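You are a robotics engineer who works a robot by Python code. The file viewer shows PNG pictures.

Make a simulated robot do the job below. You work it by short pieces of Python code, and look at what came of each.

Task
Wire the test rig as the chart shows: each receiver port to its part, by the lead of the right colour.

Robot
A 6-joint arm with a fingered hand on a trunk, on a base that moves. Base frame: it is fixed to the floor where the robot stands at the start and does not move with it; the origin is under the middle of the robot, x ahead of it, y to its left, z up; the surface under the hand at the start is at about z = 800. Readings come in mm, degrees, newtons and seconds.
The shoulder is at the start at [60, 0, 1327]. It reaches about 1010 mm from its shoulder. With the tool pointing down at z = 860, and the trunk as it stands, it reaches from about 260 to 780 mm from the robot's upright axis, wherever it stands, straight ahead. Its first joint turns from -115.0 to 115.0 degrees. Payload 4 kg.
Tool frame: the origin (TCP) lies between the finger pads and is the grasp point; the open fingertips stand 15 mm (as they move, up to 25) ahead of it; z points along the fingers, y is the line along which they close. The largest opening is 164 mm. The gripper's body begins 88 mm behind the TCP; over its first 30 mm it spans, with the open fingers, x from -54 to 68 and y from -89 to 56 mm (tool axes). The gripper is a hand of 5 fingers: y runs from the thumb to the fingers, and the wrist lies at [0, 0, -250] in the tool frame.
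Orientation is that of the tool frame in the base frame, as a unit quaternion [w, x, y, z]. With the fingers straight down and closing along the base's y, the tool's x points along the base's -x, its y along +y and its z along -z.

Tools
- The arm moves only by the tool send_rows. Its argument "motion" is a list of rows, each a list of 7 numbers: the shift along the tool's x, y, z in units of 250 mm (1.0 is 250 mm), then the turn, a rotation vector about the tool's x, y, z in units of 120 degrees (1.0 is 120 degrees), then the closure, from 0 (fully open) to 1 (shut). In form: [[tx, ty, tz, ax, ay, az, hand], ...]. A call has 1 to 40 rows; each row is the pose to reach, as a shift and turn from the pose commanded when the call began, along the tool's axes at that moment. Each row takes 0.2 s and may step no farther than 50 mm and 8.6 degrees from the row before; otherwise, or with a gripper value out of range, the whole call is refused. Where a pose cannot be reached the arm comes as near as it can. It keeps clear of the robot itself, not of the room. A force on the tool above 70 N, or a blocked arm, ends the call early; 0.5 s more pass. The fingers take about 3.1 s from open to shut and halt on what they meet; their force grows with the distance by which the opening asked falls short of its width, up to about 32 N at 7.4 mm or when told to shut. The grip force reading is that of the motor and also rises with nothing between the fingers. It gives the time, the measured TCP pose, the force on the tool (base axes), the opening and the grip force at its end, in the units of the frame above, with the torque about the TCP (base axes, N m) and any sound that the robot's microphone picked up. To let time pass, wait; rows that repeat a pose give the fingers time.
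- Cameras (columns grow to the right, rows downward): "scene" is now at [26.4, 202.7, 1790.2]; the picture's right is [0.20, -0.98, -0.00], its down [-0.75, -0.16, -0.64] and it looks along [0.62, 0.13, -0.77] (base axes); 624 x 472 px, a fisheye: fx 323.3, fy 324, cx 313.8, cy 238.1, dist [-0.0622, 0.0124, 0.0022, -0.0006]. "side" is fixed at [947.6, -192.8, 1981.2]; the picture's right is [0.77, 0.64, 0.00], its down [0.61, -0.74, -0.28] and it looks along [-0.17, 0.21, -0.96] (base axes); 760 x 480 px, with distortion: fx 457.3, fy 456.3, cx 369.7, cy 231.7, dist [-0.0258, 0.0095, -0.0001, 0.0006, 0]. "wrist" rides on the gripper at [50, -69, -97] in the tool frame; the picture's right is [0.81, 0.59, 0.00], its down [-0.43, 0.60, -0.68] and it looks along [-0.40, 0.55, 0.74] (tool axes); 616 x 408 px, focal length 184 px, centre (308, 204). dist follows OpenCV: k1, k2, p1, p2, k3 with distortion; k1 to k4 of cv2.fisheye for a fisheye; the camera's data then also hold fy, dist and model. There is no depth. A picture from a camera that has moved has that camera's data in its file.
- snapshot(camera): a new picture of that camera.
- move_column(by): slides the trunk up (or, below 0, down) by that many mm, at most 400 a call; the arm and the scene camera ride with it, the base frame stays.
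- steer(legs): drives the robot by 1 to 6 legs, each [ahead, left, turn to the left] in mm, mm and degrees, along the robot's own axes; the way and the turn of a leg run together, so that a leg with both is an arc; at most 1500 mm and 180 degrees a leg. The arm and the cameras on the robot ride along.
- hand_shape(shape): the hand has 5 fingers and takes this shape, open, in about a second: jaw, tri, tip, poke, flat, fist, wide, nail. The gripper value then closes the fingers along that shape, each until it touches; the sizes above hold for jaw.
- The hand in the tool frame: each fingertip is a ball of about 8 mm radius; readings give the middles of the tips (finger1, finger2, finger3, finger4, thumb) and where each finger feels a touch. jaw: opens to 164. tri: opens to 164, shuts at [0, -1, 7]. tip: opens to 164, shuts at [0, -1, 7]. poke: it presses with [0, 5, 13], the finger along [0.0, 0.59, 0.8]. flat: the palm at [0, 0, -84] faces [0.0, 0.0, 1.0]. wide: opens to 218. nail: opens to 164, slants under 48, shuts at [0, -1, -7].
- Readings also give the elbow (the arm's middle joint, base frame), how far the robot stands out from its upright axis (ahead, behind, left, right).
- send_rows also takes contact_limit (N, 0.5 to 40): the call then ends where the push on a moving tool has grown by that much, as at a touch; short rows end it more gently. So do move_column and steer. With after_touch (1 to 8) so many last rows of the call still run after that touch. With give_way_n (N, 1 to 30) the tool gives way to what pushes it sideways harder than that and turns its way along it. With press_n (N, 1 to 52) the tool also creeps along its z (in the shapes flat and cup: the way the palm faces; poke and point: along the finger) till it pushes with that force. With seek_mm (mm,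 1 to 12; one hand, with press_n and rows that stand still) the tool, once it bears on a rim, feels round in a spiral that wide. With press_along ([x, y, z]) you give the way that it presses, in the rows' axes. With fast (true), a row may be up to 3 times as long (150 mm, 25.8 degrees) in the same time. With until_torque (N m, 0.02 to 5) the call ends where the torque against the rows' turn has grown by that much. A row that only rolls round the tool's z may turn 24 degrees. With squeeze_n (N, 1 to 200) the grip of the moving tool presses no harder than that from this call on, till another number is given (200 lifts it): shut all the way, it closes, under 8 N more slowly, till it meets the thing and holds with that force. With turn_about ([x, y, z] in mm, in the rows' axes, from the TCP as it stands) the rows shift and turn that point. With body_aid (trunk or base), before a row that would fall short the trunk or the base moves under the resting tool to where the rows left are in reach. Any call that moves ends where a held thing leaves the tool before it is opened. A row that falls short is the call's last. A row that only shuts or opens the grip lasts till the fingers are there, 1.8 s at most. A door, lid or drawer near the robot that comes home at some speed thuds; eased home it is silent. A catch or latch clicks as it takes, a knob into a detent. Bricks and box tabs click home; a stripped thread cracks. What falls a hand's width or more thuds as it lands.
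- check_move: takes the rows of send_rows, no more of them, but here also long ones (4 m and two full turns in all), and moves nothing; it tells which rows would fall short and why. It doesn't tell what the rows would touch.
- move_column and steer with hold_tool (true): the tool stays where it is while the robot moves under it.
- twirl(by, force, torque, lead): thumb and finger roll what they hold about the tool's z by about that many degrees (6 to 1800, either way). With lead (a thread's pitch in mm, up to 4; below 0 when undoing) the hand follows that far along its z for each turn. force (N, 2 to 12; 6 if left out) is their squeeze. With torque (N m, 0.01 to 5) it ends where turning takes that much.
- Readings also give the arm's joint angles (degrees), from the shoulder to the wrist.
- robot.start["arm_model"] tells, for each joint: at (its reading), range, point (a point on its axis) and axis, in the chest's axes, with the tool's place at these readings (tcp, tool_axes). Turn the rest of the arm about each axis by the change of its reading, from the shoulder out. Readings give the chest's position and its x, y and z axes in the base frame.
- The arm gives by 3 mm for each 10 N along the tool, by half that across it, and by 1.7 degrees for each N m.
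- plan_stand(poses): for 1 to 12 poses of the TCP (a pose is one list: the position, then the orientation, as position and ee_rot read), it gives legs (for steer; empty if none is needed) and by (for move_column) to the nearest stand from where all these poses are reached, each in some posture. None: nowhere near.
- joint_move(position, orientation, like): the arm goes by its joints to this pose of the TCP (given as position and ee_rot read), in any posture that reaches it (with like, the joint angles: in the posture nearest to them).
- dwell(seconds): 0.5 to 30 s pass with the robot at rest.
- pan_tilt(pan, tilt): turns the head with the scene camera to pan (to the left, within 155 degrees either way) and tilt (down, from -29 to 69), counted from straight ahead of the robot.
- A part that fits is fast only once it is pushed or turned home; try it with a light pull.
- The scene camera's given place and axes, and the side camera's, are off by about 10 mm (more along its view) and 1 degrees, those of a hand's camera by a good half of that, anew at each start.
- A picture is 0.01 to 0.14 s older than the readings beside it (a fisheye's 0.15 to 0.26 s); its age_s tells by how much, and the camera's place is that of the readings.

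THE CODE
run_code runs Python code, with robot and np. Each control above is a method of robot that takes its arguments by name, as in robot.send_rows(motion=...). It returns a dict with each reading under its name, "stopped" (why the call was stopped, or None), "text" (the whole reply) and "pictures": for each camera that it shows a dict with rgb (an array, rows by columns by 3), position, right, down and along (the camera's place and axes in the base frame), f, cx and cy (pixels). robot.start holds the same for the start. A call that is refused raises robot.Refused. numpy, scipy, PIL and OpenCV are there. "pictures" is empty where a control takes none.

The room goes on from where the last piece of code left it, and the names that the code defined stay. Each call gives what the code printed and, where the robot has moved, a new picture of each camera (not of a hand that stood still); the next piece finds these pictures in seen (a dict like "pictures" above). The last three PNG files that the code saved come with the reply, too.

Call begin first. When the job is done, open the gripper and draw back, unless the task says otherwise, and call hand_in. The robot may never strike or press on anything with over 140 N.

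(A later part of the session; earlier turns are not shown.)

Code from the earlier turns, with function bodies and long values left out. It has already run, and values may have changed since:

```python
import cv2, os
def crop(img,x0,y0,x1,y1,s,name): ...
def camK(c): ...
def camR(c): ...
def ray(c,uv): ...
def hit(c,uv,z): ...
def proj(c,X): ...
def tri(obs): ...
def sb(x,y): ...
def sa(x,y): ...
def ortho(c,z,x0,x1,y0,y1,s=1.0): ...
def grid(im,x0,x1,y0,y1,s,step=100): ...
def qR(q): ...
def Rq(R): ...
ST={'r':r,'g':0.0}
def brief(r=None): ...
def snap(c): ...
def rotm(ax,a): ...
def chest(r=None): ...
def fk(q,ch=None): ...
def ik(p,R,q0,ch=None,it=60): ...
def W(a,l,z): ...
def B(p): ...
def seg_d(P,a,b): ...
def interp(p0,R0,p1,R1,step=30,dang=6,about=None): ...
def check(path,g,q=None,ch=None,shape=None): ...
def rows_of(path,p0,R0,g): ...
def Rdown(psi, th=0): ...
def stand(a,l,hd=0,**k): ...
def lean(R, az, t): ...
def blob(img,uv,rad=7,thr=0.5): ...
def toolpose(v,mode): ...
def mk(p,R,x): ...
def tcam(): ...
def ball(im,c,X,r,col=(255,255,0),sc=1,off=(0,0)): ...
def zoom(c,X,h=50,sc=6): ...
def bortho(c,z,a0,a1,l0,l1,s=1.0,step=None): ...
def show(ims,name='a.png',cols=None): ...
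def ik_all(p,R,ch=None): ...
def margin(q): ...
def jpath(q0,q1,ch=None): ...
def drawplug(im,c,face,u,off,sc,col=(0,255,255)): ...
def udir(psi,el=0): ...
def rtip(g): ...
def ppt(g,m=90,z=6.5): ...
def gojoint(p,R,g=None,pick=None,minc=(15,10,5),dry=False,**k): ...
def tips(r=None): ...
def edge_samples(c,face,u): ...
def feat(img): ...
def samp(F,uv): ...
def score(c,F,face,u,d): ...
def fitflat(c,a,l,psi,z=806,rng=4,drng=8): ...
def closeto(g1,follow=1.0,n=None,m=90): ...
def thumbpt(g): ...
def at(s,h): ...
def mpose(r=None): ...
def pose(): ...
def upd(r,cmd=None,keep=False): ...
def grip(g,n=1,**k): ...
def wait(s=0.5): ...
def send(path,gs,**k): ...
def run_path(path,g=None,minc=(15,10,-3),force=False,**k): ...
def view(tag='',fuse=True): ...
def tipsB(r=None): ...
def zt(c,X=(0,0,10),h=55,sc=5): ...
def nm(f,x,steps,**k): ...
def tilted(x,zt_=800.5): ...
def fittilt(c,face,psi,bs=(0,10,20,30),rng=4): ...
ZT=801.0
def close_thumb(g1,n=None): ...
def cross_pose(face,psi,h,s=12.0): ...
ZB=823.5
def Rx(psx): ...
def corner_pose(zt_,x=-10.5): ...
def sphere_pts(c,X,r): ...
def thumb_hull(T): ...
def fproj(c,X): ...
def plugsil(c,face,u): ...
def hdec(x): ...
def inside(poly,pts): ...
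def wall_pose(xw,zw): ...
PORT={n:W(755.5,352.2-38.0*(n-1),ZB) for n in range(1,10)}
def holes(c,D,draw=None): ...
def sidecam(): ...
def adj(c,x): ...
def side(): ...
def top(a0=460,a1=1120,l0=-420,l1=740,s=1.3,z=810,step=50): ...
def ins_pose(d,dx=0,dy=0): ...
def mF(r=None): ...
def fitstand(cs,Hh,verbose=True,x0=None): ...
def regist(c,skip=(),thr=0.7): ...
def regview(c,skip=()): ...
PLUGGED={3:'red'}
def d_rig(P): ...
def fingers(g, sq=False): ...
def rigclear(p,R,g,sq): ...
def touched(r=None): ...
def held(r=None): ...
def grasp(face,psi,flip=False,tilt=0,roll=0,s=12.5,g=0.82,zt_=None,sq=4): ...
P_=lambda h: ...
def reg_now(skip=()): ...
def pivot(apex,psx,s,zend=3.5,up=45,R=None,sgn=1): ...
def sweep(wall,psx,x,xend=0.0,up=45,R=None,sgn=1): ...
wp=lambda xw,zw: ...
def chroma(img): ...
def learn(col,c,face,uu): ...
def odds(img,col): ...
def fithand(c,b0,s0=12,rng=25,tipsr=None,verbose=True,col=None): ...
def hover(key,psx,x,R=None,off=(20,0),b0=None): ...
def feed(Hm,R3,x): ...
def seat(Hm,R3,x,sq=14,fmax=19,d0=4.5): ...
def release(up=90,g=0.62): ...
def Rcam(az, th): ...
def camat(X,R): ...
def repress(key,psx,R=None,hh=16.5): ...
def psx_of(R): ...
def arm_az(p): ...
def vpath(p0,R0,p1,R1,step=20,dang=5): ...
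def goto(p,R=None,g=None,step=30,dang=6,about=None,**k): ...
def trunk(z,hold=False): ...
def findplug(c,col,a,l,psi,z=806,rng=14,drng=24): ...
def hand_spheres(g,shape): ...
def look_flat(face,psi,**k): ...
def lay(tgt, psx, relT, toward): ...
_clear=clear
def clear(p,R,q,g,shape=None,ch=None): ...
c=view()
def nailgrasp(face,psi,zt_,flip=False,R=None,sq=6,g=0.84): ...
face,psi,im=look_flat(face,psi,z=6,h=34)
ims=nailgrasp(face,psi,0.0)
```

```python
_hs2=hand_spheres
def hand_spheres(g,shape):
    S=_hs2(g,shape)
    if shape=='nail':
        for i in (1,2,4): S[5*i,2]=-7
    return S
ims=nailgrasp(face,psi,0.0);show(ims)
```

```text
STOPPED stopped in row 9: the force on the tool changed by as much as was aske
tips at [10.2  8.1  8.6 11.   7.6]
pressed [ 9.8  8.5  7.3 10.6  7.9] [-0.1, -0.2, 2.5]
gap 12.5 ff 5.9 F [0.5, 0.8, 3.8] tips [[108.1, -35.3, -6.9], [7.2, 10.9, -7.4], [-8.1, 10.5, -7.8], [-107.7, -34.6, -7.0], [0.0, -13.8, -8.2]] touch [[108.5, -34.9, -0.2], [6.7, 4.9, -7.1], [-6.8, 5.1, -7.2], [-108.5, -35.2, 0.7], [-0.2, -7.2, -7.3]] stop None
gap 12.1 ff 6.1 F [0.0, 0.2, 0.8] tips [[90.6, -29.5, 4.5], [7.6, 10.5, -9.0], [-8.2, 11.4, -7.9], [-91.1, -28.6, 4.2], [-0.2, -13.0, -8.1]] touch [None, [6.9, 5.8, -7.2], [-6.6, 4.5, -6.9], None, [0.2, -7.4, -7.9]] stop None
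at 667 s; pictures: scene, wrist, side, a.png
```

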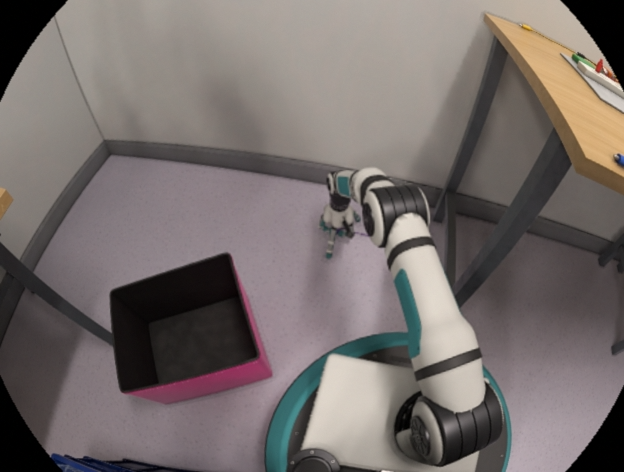

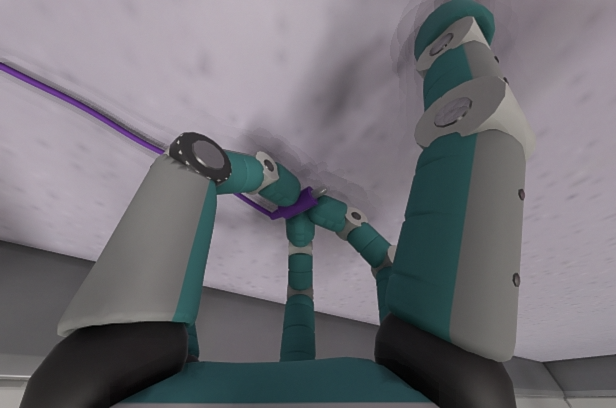

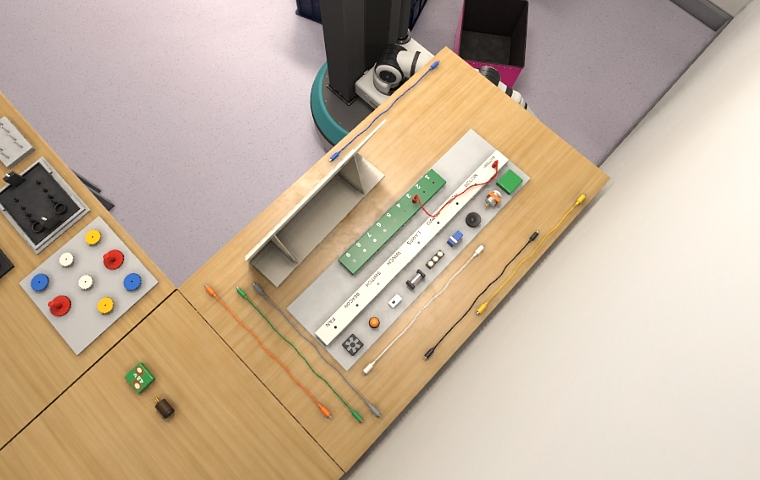

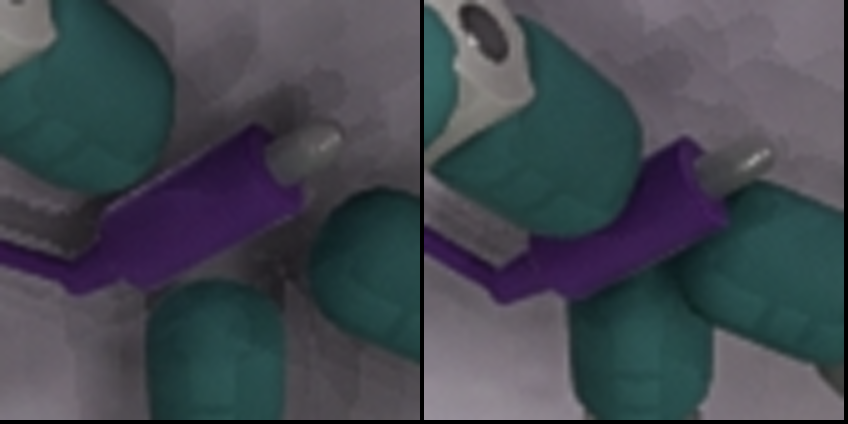

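```python
goto(W(850,1020,200),Rx(160),step=12);tips()
for by in (300,340,330):
    r=upd(robot.move_column(by=by));print(r['stopped'],r['chest position'][2],B(r['position']),r['finger_gap'],r.get('touch'))
    if r['stopped']: break
ST['floor']=False
if held():
    goto(W(800,960,1310),Rx(160),step=10);wait(2);tips()
upd(robot.pan_tilt(pan=0,tilt=58))
```

```text
gap 11.8 ff 5.7 F [0.3, 0.8, 0.7] tips [[88.5, -29.5, 4.6], [6.6, 11.6, -8.0], [-7.8, 9.6, -8.1], [-89.2, -29.0, 4.8], [-0.2, -13.0, -8.1]] touch [None, [7.2, 4.9, -7.4], [-8.3, 3.9, -7.4], None, [-0.2, -7.9, -7.3]] stop None
None 781.7 [ 848.3 1018.6  497.5] 11.8 [None, [7.9, 4.6, -6.8], [-6.8, 4.9, -7.3], None, [-0.1, -9.0, -7.5]]
None 1124.9 [ 848.4 1019.4  837.5] 11.8 [None, [8.5, 4.7, -7.2], [-7.1, 5.3, -7.2], None, [0.2, -8.2, -6.9]]
None 1451.5 [ 848.7 1019.1 1168. ] 11.9 [None, [7.7, 4.5, -6.7], [-7.1, 4.3, -7.3], None, [-0.1, -8.2, -6.6]]
gap 11.3 ff 6.0 F [0.6, -0.8, -0.3] tips [[88.5, -29.5, 4.6], [8.7, 11.1, -8.0], [-7.8, 9.7, -7.8], [-89.2, -29.0, 4.8], [-0.5, -12.9, -8.3]] touch [None, [8.6, 5.3, -7.3], [-7.6, 3.6, -7.8], None, [0.1, -7.9, -6.9]] stop None
at 692 s; pictures: scene, wrist, side
```

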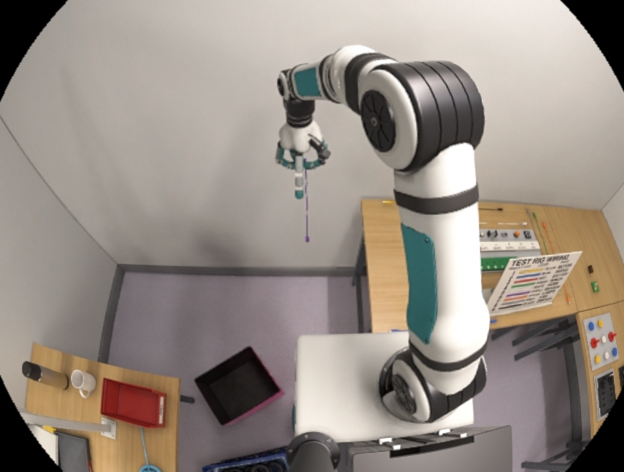

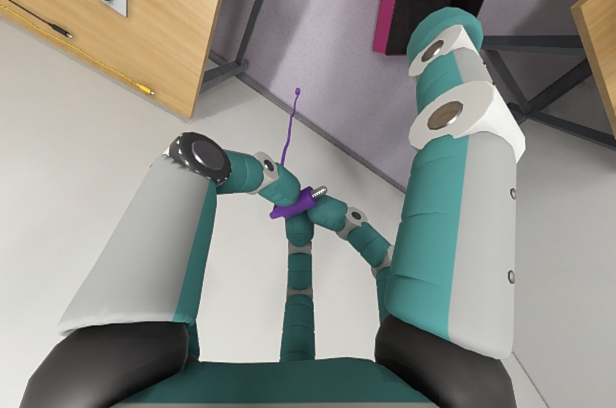

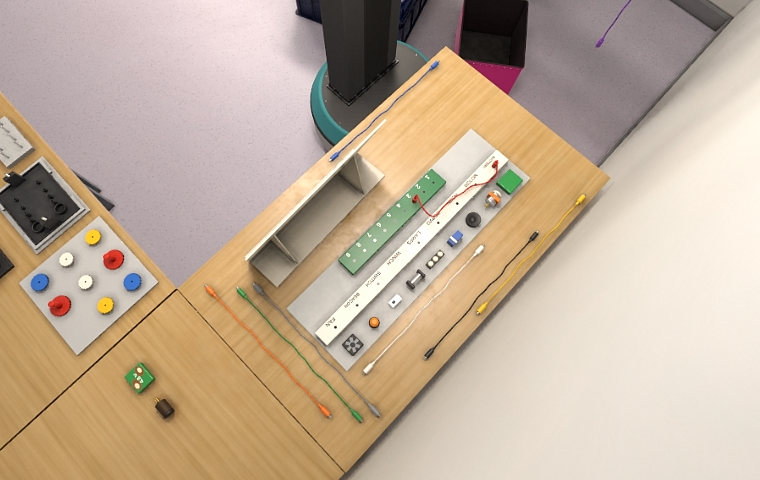

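```python
goto(W(720,880,1310),Rx(130),step=10,dang=3)
stand(170,430);wait(2);tips();print(B(pose()[0]))
c=view();sd=side();p,R=pose()
def hanging(c,sd,col):
    # lowest blob of the lead's colour near the plumb line
    p,R=pose();best=None
    Ow=cv2.GaussianBlur(odds(c['rgb'],col),(0,0),1.0);Os=cv2.GaussianBlur(odds(sd['rgb'],col),(0,0),1.2)
    G=np.array([[i,j,k] for i in np.arange(-90,91,3) for j in np.arange(-90,91,3) for k in np.arange(-440,-330,4)],float)+p
    a=samp(Ow[...,None],fproj(c,G))[:,0];b=samp(Os[...,None],proj(sd,G))[:,0]
    sc=a+b-0.004*(G[:,2]-p[2]+440);i=np.argmax(sc);return G[i],a[i],b[i]
Xb,a_,b_=hanging(c,sd,'purple');relT=R.T@(Xb-p);print(B(Xb),a_,b_,relT)
```

```text
stand [174.5 419.4] 0.40000000000000036 None
gap 12.4 ff 5.8 F [-0.2, 0.2, 0.5] tips [[88.5, -29.5, 4.6], [8.2, 11.6, -8.7], [-6.7, 9.9, -8.1], [-89.2, -29.0, 4.8], [0.6, -14.0, -7.7]] touch [None, [7.0, 4.9, -7.4], [-6.9, 5.0, -7.5], None, [-0.3, -8.5, -7.2]] stop None
[ 697.1  562.6 1310.7]
[714.5 558.9 915.9] 0.84859246 0.47170883 [-11.3  13.8 396. ]
at 699 s; pictures: scene, wrist, side
```

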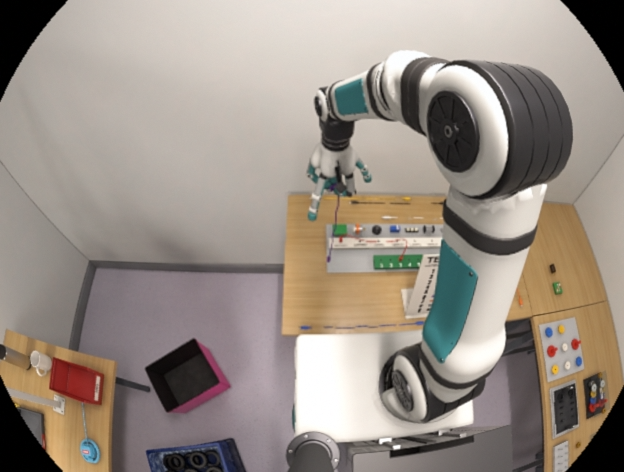

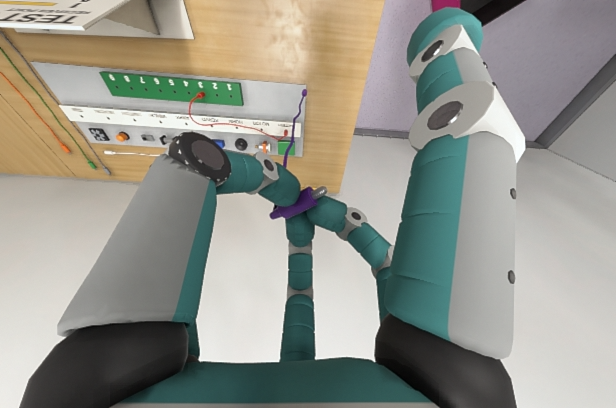

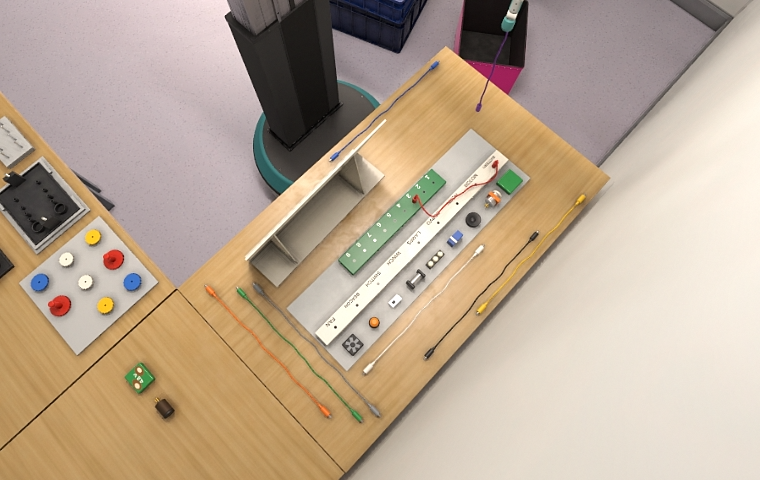

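```python
def layout(b,a,psx,relT,zt_=ZT):
    # b: where the hanging plug lands, a: where the held plug is put down
    R=Rx(psx);p=pose()[0];q=W(b[0],b[1],zt_+22)-R@relT
    goto(np.r_[q[:2],p[2]],R,step=12,dang=3);wait(2)
    goto(q+[0,0,2],R,step=8);e=W(a[0],a[1],zt_+45);h=q[2]-e[2]
    mids=[(0.07,0.06),(0.2,0.2),(0.45,0.45)]
    for f,k in mids: goto(np.r_[(q+(e-q)*f)[:2],q[2]-h*k],R,step=9)
    return e,R
def putdown(R,zt_=ZT):
    grip(1.0,3,squeeze_n=2.5);p=pose()[0]
    goto(np.r_[p[:2],zt_+12],R,step=4,minc=(10,5,-30));goto(np.r_[p[:2],zt_-1],R,step=1.2,contact_limit=3.5,minc=(10,5,-30));print('tips at',tipsB()[:,2]-zt_)
    grip(0.80,3,squeeze_n=200);p=pose()[0];goto(p+[0,0,40],R,step=6,minc=(10,5,-30))
stand(225,450,hold_tool=True);tips()
e,R=layout((570,525),(920,625),20,relT);print(B(pose()[0]))
trunk(1310);goto(e+[0,0,25],R,step=10);goto(e,R,step=6);tips()
putdown(R)
show([top(460,1100,300,740,1.6,806)])
```

```text
stand [223.9 450.4] 0.40000000000000036 None
gap 11.8 ff 6.0 F [-0.5, 0.6, 0.0] tips [[88.5, -29.5, 4.6], [8.3, 11.2, -7.2], [-6.7, 9.9, -8.1], [-89.2, -29.0, 4.8], [0.6, -14.0, -7.7]] touch [None, [7.2, 4.5, -7.3], [-7.6, 3.9, -7.1], None, [0.5, -8.5, -7.3]] stop None
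[ 730.8  579.3 1051.2]
gap 11.7 ff 6.3 F [0.2, -0.7, -0.3] tips [[88.5, -29.5, 4.6], [8.2, 11.1, -8.8], [-8.6, 9.5, -8.8], [-89.2, -29.0, 4.8], [-0.1, -13.5, -7.9]] touch [None, [6.6, 5.4, -6.8], [-7.0, 4.1, -7.4], None, [0.7, -8.6, -7.6]] stop None
tips at [ 5.9 10.2  8.4  5.2  9.9]
at 741 s; pictures: scene, wrist, side, a.png
```

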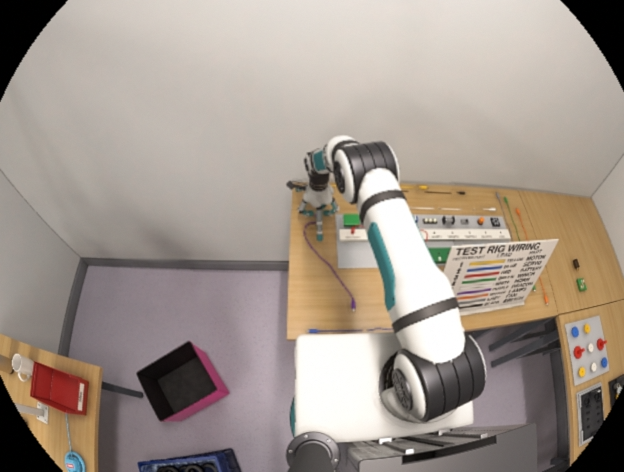

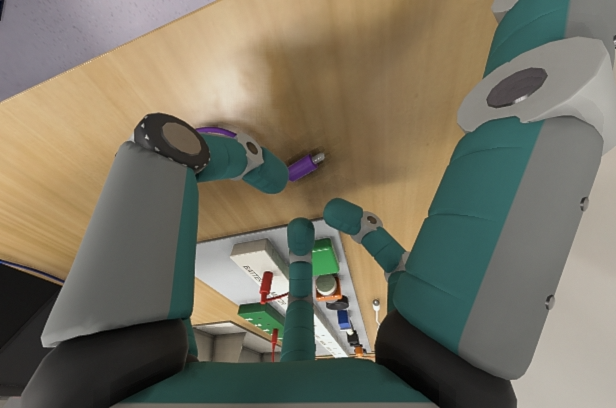

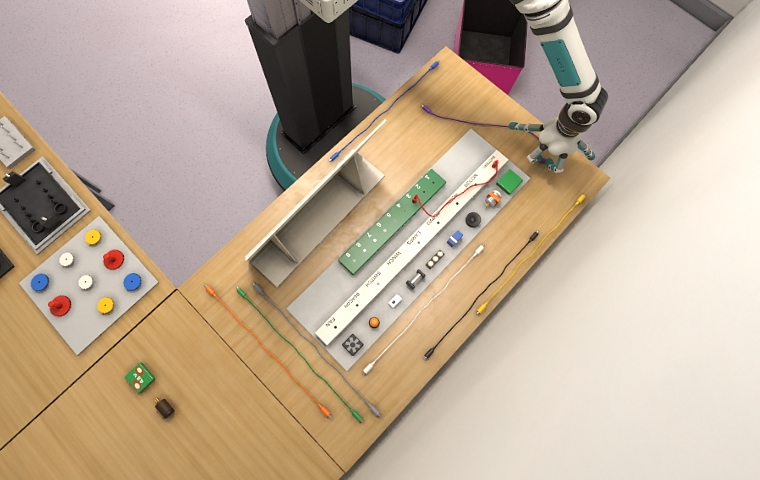

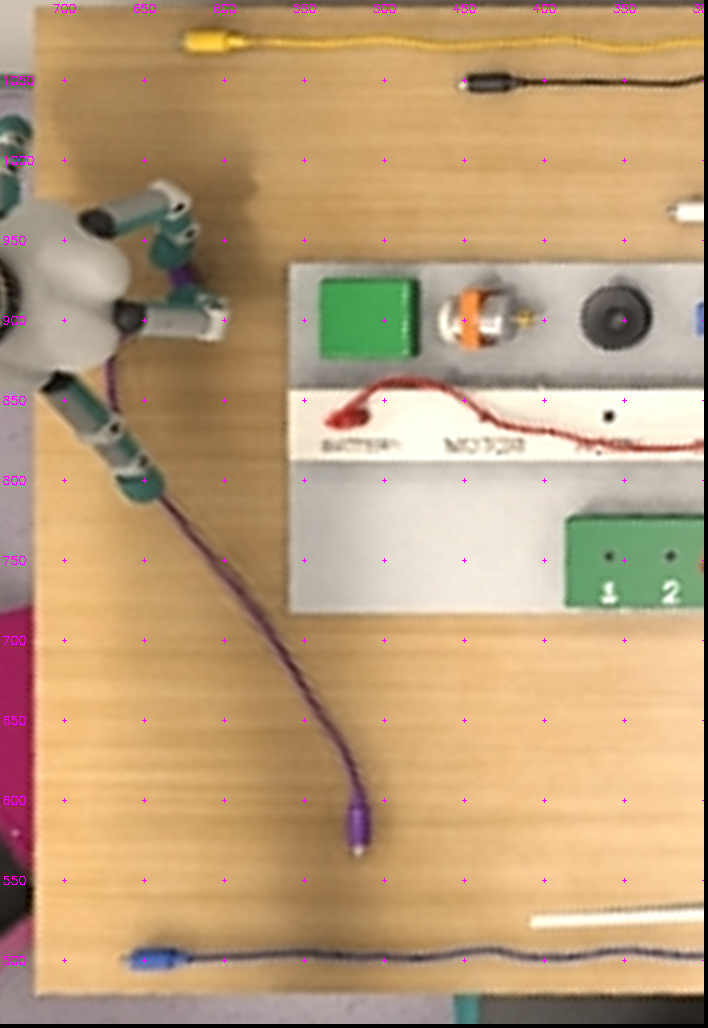

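```python
def grasp(face,psi,tilt=0,roll=0,s=11.3,g=0.82,zt_=None,sq=4,lift=20):
    u=udir(psi);R=Rx(psi)
    if tilt: R=lean(R,psi+180,tilt)
    if roll: R=lean(R,psi+90,roll)
    zt_=ZT if zt_ is None else zt_
    P_=lambda h:np.r_[(face-s*u)[:2],zt_+h]-R@np.array([0,-1.4,6.5])
    print('rig clear',rigclear(P_(9.5),R,g,False),rigclear(P_(9.5),R,1,True))
    goto(P_(26),R,g=g,step=8);grip(g,2,squeeze_n=200);goto(P_(15),R,step=4)
    r=goto(P_(4),R,step=1.2,contact_limit=2.5,minc=(10,5,-10))
    upd(robot.send_rows(motion=[[0,0,0,0,0,0,g]]*5,press_n=3.5));print('tips down at',tipsB()[[1,2,4],2]-zt_)
    ims=[zt(view(fuse=False),h=42,sc=5)]
    upd(robot.send_rows(motion=[[0,0,0,0,0,0,1.0]]*5,press_n=3.5,squeeze_n=sq));ST['g']=1.0
    p,_=mpose();send(interp(*pose(),p+[0,0,lift],R,step=4),1.0);tips()
    c=view();x,f_,u_,im=fithand(c,0,rng=7);ims.append(im)
    return x,ims
def need_held():
    if not held(): raise RuntimeError('plug not held')
p,R=pose();goto(p+[0,0,30],R);upd(robot.hand_shape(shape='tip'));grip(0.72,3)
face,psi,im=look_flat(W(931,629,806),20,rng=8,drng=16)
x,ims=grasp(face,psi);need_held()
p,R=pose();goto(W(860,620,860),Rx(50),step=12,dang=4);goto(W(740,540,870),Rx(120),step=12,dang=4);need_held()
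x,im1=pivot(W(724.5,380,ZB),163,x[3],zend=3)
show([im]+ims+[im1],cols=4)
```

```text
plug [931.4 629.9 806. ] 17.9 0.286
rig clear [ 0.5 17. ] [0.5 4. ]
STOPPED stopped in row 10: the force on the tool changed by as much as was ask
tips down at [8.1 7.4 9.1]
gap 8.9 ff 4.3 F [0.5, 0.8, 0.2] tips [[97.4, -31.4, 1.2], [7.9, 10.1, 7.3], [-6.7, 10.1, 7.3], [-97.9, -31.1, -0.1], [0.6, -13.0, 7.0]] touch [None, [7.7, 4.9, 9.3], [-6.0, 5.0, 8.1], None, [-0.5, -7.9, 8.9]] stop None
fit [(363, array([-4.7, -3.4,  4.8,  8.1,  0.2])), (363, array([-4.4, -3.1,  4.8,  8.2,  0.2])), (363, array([-4.7, -3.3,  4.7,  8.2,  0.1]))] tip [18.4 -2.2  9.8] centre [ 0.4 -1.1 11.3]
reg (array([ 2.4, -0.4]), 2)
rig clear at the end [3.3 6.3]
gap 9.3 ff 3.8 F [-1.7, 0.6, 3.3] tips [[97.4, -31.4, 1.2], [6.5, 11.3, 6.6], [-5.5, 9.4, 5.4], [-96.5, -31.8, 1.2], [0.6, -13.0, 7.0]] touch [None, [4.8, 5.4, 8.4], [-2.4, 7.7, 4.7], None, [0.1, -7.2, 6.1]] stop None
fit [(631, array([53.6,  3.7, -1.1, 10.4,  1. ])), (630, array([51.2,  2.5, -1. , 10.5,  1.1])), (630, array([51. ,  2.1, -1.1, 10.4,  1. ]))] tip [12.9  1.  22.2] centre [ 0.9 -0.3  5.9]
at 775 s; pictures: scene, wrist, side, a.png
```

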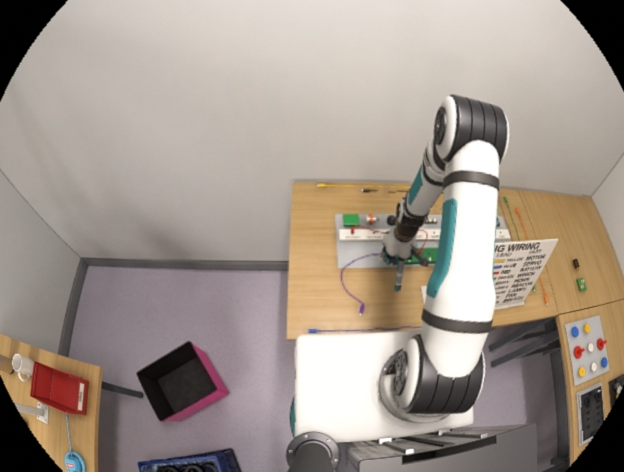

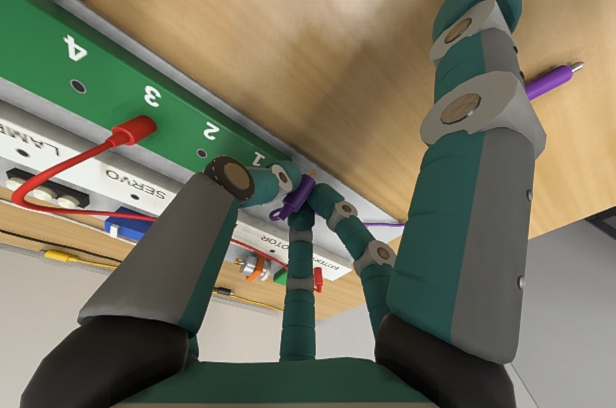

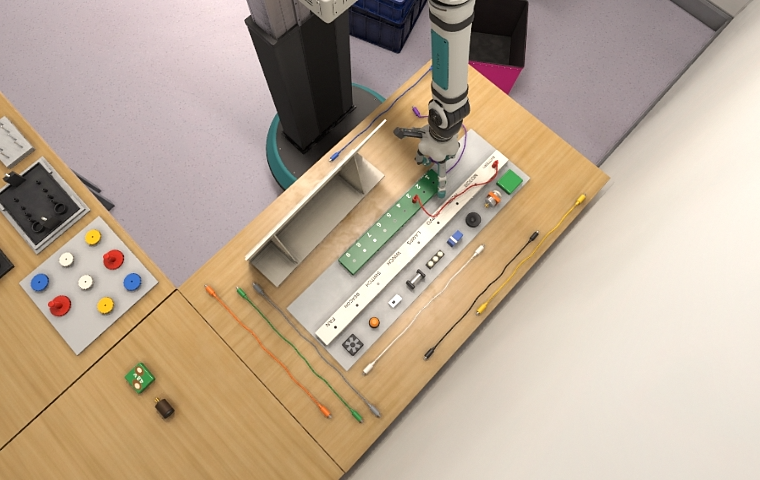

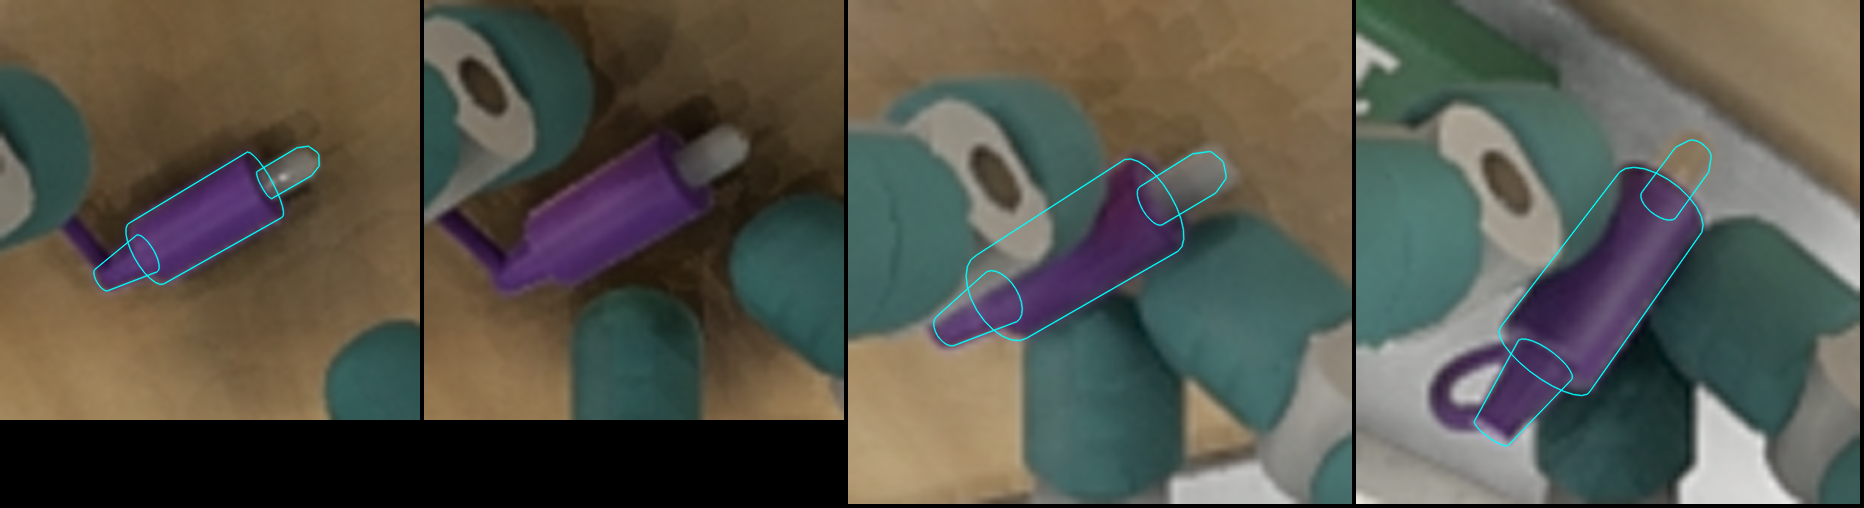

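```python
def sweep_to(wall,psx,x,b=73,**k):
    f_,u_=hdec(x);cen=f_-x[3]*u_;L=x[3]+7.5
    return sweep(wall,psx,x,xend=float(cen[0]+L*np.cos(np.radians(b))+2.5),b=b,**k)
def sweep(wall,psx,x,xend=0.0,up=45,R=None,b=86):
    R2=Rx(psx) if R is None else R;f_,u_=hdec(x);hc=f_+7.5*u_
    wp=lambda xw,zw:(wall-R2@np.array([xw,0,zw]),R2)
    x0=hc[0]+6.5;z0=float(np.clip(hc[2]-3,17.6,21))
    goto(*wp(x0,up),step=15,dang=5);goto(*wp(x0,29),step=7);reg_now()
    print('hc',hc,'z0',round(z0,1),'xend',round(xend,1),'rig clear',rigclear(*wp(x0,z0),1,True),rigclear(*wp(xend,z0+1),1,True))
    goto(*wp(x0,z0),step=3);zf=max(z0,6.5+(x[3]+7.5)*np.sin(np.radians(b))-3)
    mid=wp((x0+xend)/2-1,z0+0.3*(zf-z0));path=interp(*wp(x0,z0),*mid,step=1.3)+interp(*mid,*wp(xend,zf),step=1.3)
    r=run_path(path,contact_limit=8,minc=(10,5,-10));need_held()
    if r['stopped']: print(r['stopped'])
    goto(*wp(xend+2.5,zf+1),step=2);goto(*wp(xend+2.5,up+8),step=8)
    c=view();x,f_,u_,im=fithand(c,b,s0=x[3],rng=14);return x,im
x,im2=sweep_to(W(779,366,ZB),180,x)
goto(W(765,380,950),Rx(200),step=12);goto(W(750,200,955),Rx(225),step=12);need_held()
Hm,R3,x,im=hover(6,225,x);show([im2,im,top(560,950,50,600,1.6,806)])
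```

```text
reg (array([-1.3,  0.7]), 2)
hc [11.5  0.8 20.2] z0 17.6 xend 8.6 rig clear [5.4 5.1] [3.1 6.1]
fit [(502, array([72.4, -0.5, -0.7,  9.9,  0.6])), (502, array([70.9, -1.7, -0.9,  9.7,  0.4])), (502, array([71. , -1.7, -0.8, 10. ,  0.6]))] tip [ 6.7 -0.9 25.3] centre [ 0.7 -0.7  6.3]
reg (array([1. , 0.4]), 2)
hole 6 [-0.6  0. ] 0.94
fit [(489, array([73.3,  0.2, -0.3, 10.7,  0.5])), (489, array([73.3,  0.2, -0.3, 10.7,  0.5])), (489, array([73.2,  0.1, -0.3, 10.8,  0.5]))] tip [ 6.2 -0.7 26.3] centre [ 0.3 -0.8  6.4]
at 794 s; pictures: scene, wrist, side, a.png
```

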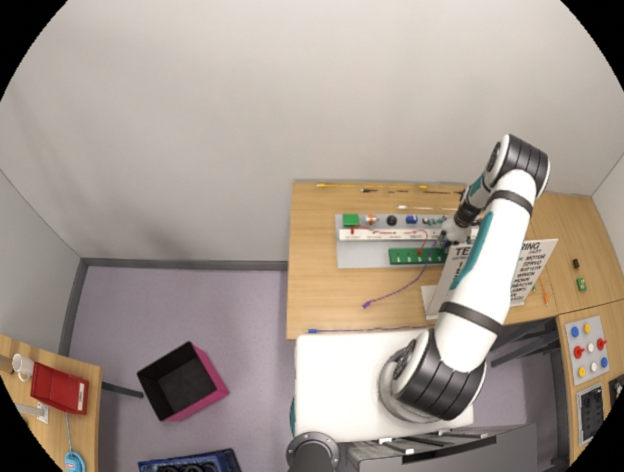

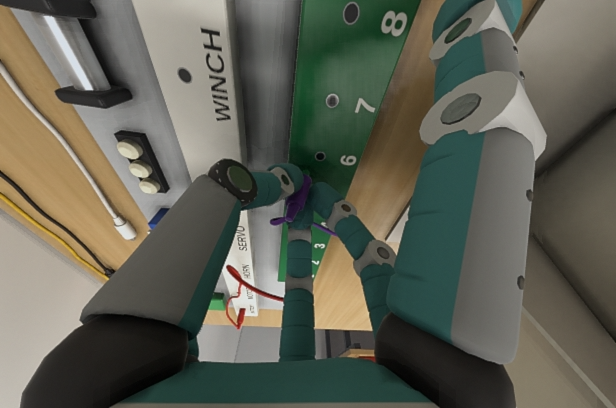

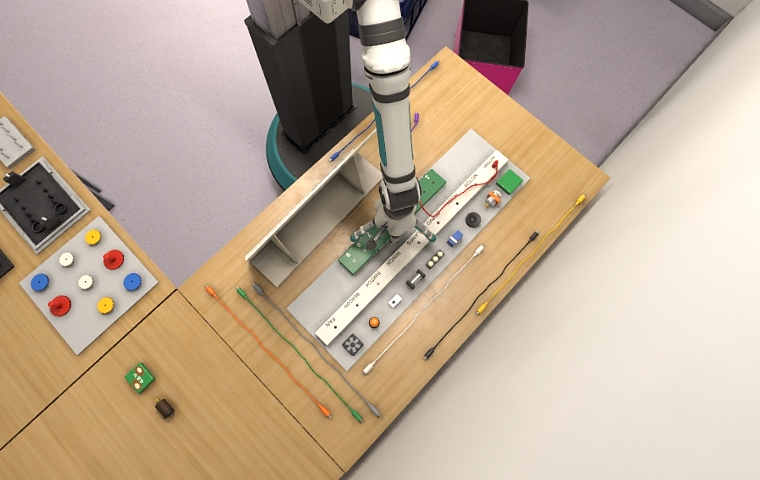

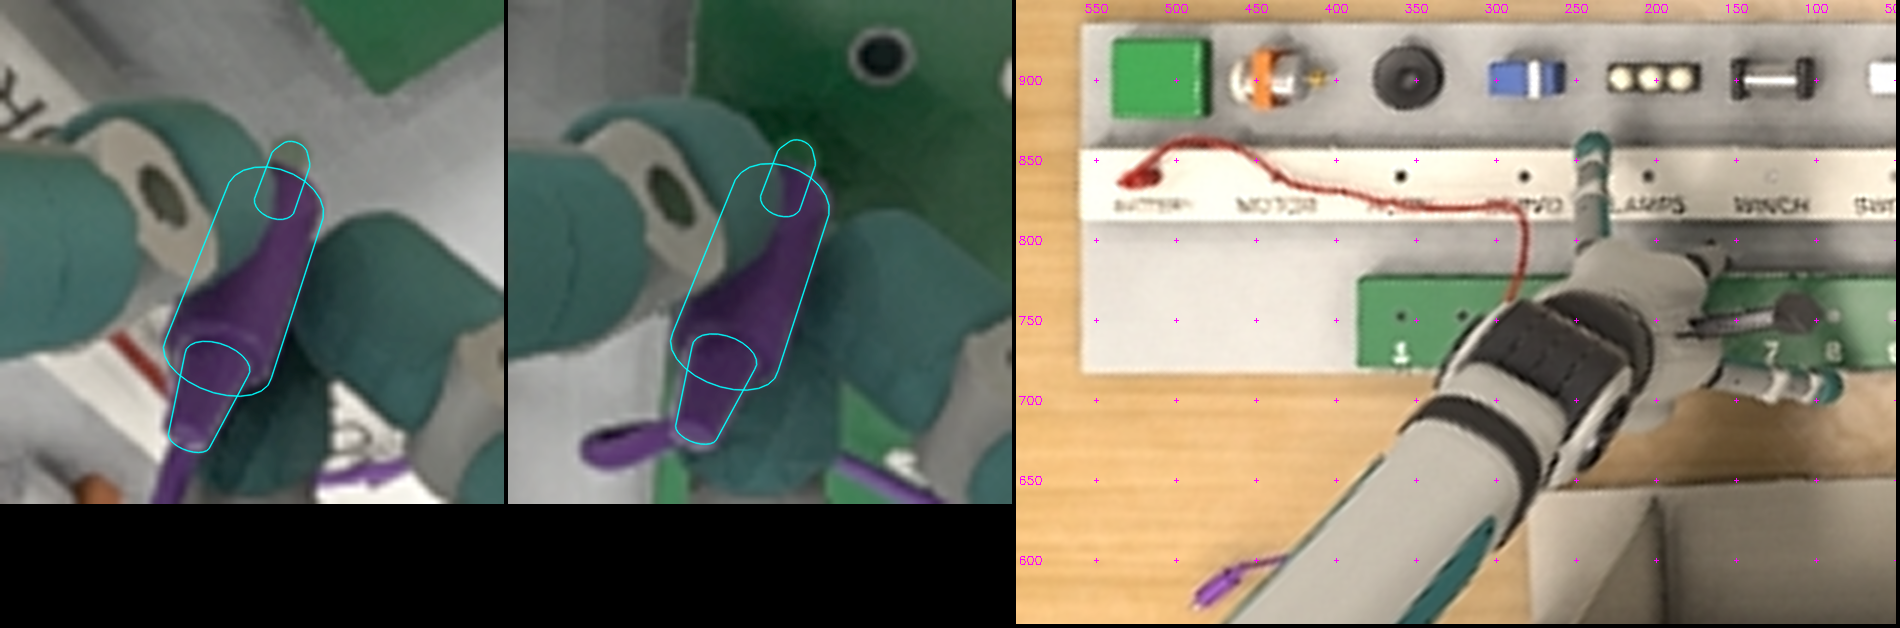

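```python
import inspect
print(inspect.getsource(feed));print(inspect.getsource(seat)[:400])
F,ims=feed(Hm,R3,x)
print(F);show(ims,'f.png',3)
```

```text
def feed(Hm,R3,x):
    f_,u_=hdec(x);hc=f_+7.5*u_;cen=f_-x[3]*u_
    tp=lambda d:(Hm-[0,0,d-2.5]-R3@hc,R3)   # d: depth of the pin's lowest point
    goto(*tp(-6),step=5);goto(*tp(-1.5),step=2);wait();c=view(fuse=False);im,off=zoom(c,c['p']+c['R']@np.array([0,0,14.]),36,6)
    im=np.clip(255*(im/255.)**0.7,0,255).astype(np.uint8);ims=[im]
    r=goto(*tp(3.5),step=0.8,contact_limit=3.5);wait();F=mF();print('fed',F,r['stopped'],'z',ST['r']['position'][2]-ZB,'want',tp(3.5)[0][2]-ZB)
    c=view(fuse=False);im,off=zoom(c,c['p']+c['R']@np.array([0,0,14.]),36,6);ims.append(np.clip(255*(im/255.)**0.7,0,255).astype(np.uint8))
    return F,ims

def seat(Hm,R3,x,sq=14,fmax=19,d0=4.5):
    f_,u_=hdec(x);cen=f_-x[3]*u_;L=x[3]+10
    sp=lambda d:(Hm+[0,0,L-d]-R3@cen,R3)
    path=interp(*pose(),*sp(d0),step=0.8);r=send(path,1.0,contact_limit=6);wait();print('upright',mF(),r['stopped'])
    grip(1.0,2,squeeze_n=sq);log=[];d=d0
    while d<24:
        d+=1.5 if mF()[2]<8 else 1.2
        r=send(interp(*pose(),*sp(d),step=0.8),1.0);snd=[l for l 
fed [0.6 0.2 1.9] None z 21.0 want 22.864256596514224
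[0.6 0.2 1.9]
at 799 s; pictures: scene, wrist, side, f.png
```

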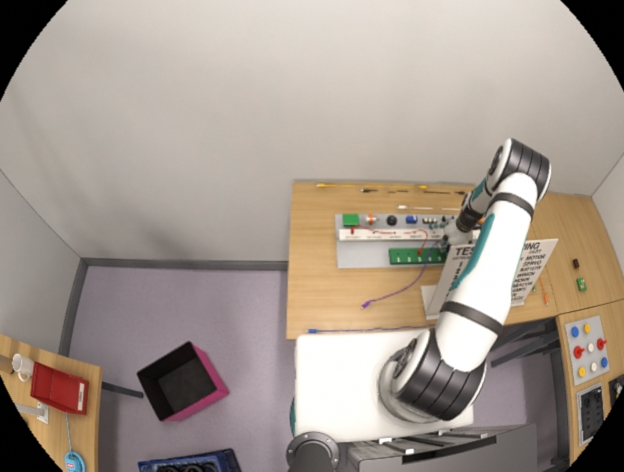

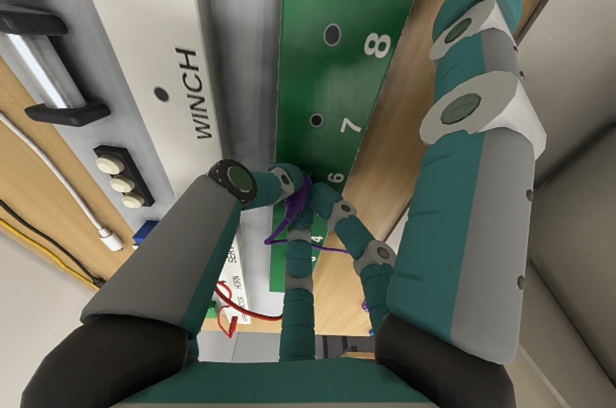

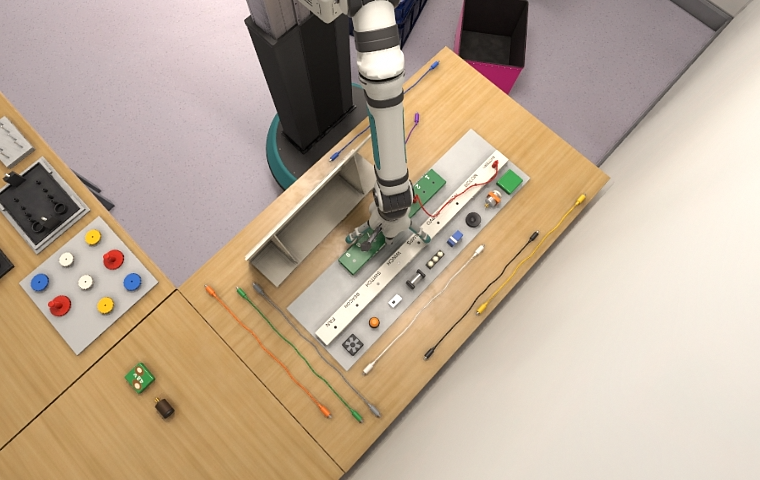

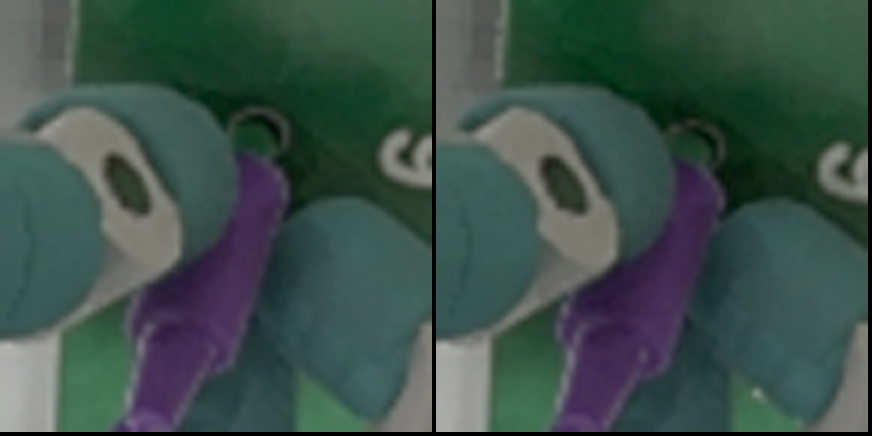

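```python
print(mpose()[0]-pose()[0])
dep,Fp=seat(Hm,R3,x)
c=view(fuse=False);im,off=zoom(c,c['p']+c['R']@np.array([0,0,10.]),40,6);show([np.clip(255*(im/255.)**0.7,0,255).astype(np.uint8)],'f.png',1)
```

```text
[ 1.4  2.2 -1.9]
upright [-0.1  0.8  2.8] None
  d 6.0 depth 5.3 F [-0.1  0.7  2.3] gap 7.6  
  d 7.5 depth 7.4 F [0.6 1.1 3.7] gap 7.7  
  d 9.0 depth 6.1 F [0.3 1.1 5.3] gap 7.7  
  d 10.5 depth 7.7 F [-1.4  2.1  7. ] gap 7.8  
  d 12.0 depth 8.9 F [-1.1  2.3  9.9] gap 7.8  
  d 13.2 depth 10.1 F [-1.6  2.6  9.4] gap 7.5  
  d 14.4 depth 11.1 F [-0.8  2.4  8.4] gap 7.6  
  d 15.6 depth 11.2 F [-1.4  2.1  9.7] gap 7.6  
  d 16.8 depth 11.3 F [-2.6  2.2 11.9] gap 7.7  
  d 18.0 depth 11.4 F [-1.7  2.8 16.5] gap 7.9  
  d 19.2 depth 11.5 F [-3.   2.6 18.7] gap 8.0  
  d 20.4 depth 11.5 F [-3.5  2.9 21. ] gap 8.3  
unloaded depth 10.6 F [0.3 1.4 0.6]; pull -1.8 N; end [0.3 1.3 0.8]
at 822 s; pictures: scene, wrist, side, f.png
```

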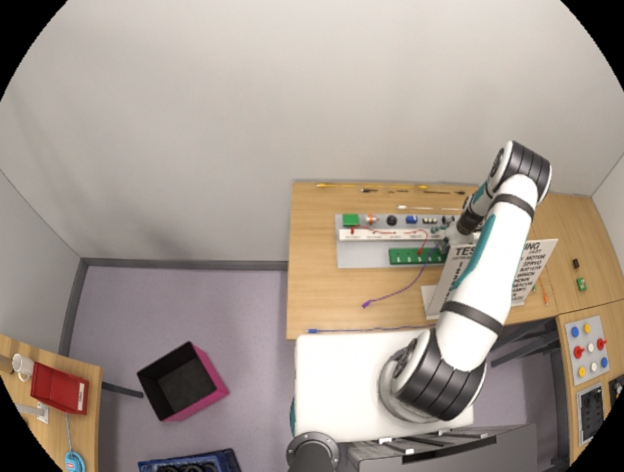

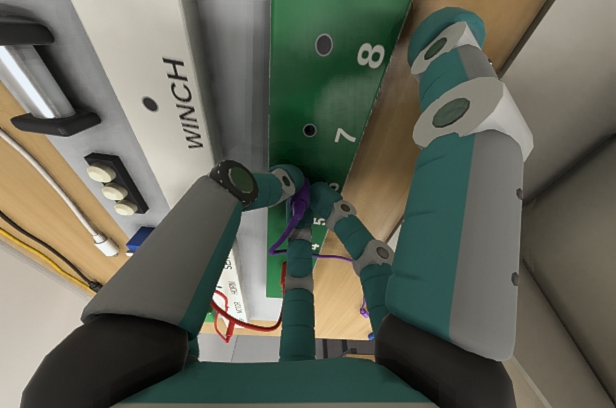

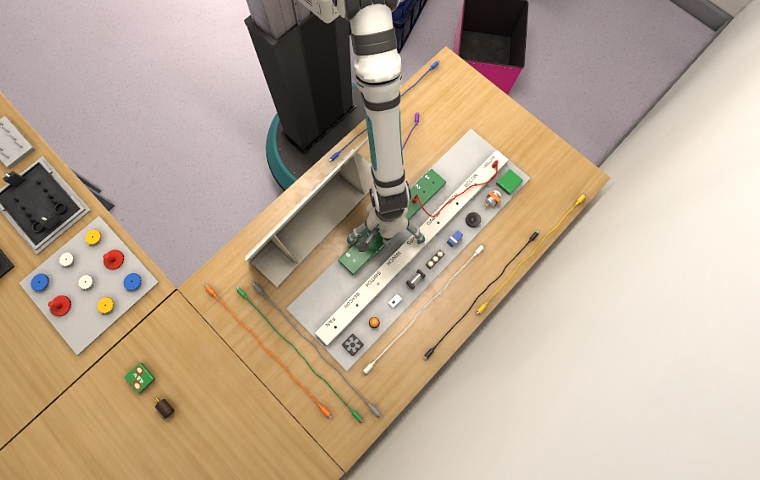

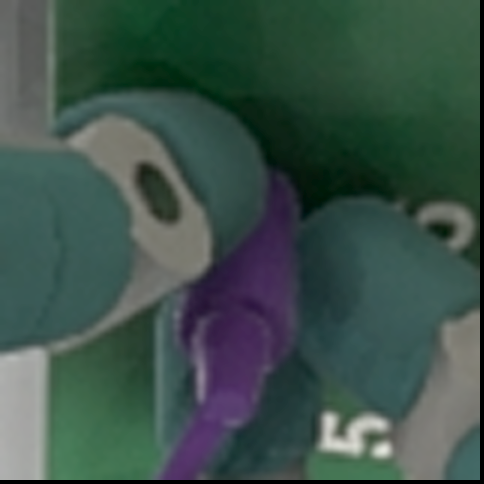

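```python
print(tipsB()[[1,2,4],2]-ZB)
PLUGGED[6]='purple'
c=release(up=60)
im,off=zoom(c,PORT[6]+[0,0,12],45,6);show([np.clip(255*(im/255.)**0.7,0,255).astype(np.uint8)],'f.png',1)
```

```text
[10.9 10.3 10.2]
at 829 s; pictures: scene, wrist, side, f.png
```

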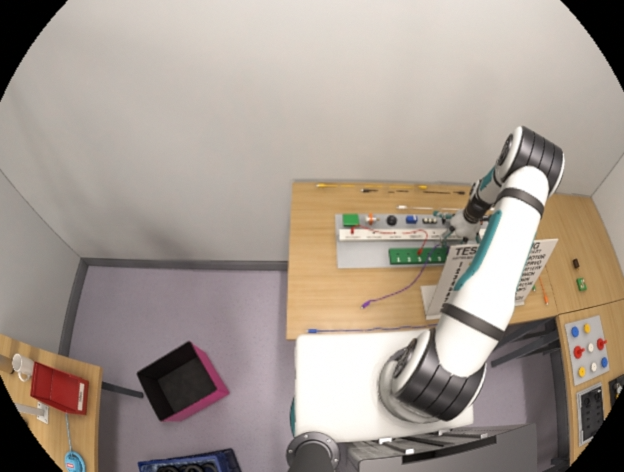

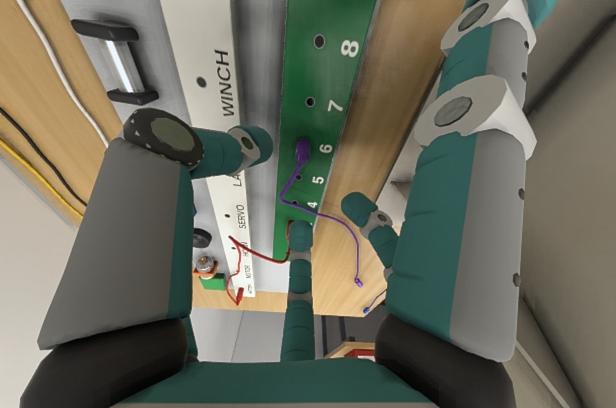

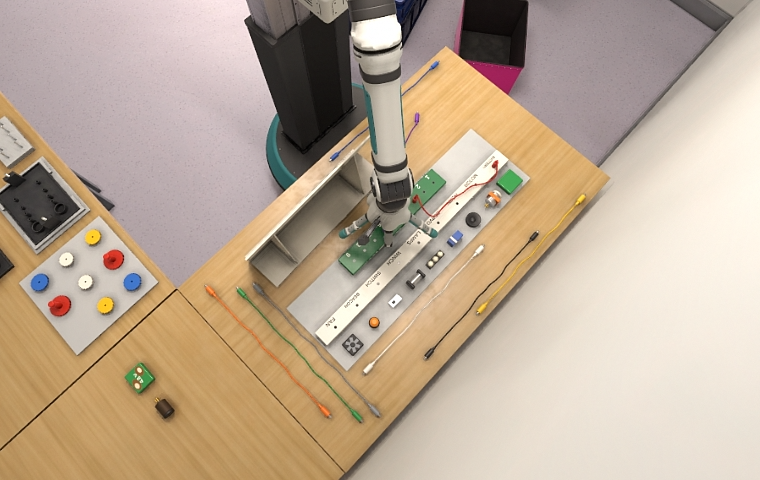

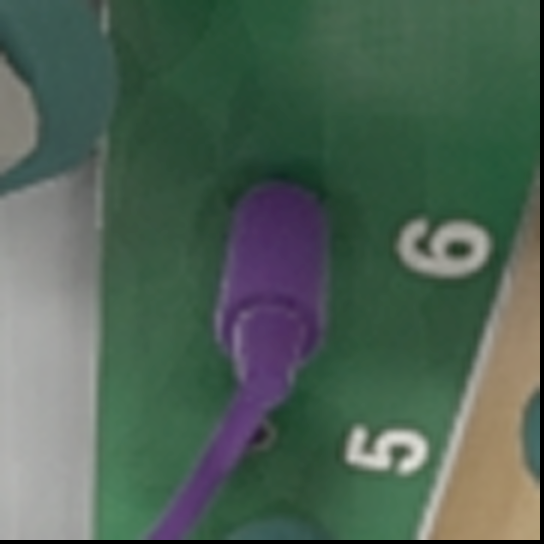

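```python
im=repress(6,225)
c=release(up=110)
im2,off=zoom(c,PORT[6]+[0,0,12],45,6);show([im,np.clip(255*(im2/255.)**0.7,0,255).astype(np.uint8)],'f.png',2)
```

```text
reg (array([-0.5,  1.6]), 3)
rig clear [ 7.3 23.9]
gap 8.6 ff 11.9 F [-1.1, -0.2, 0.8] tips [[88.8, -29.0, 5.0], [6.1, 7.5, 7.1], [-7.0, 9.0, 6.1], [-91.2, -30.1, 3.7], [0.4, -13.7, 5.9]] touch [None, [2.6, 3.3, 7.6], [-4.0, 4.1, 5.9], None, [-0.6, -7.7, 6.1]] stop None
  d 1.5 sank 0.7 F [-2.5 -0.8  2.4] 
  d 3.0 sank 1.0 F [-3.3 -0.8  4.3] 
  d 4.5 sank 1.9 F [-3.5 -0.7  8.7] 
  d 6.0 sank 2.0 F [-3.7 -0.2  9.5] 
  d 7.5 sank 2.2 F [-5.1 -1.1 11.2] 
  d 9.0 sank 2.9 F [-5.9 -0.8 15.6] 
  d 10.5 sank 3.3 F [-6.6 -1.8 17.8] 
  d 12.0 sank 2.5 F [-5.9 -2.1 19.7] 
unloaded sank 1.9 [-1.9 -1.6  0.2]
at 858 s; pictures: scene, wrist, side, f.png
```

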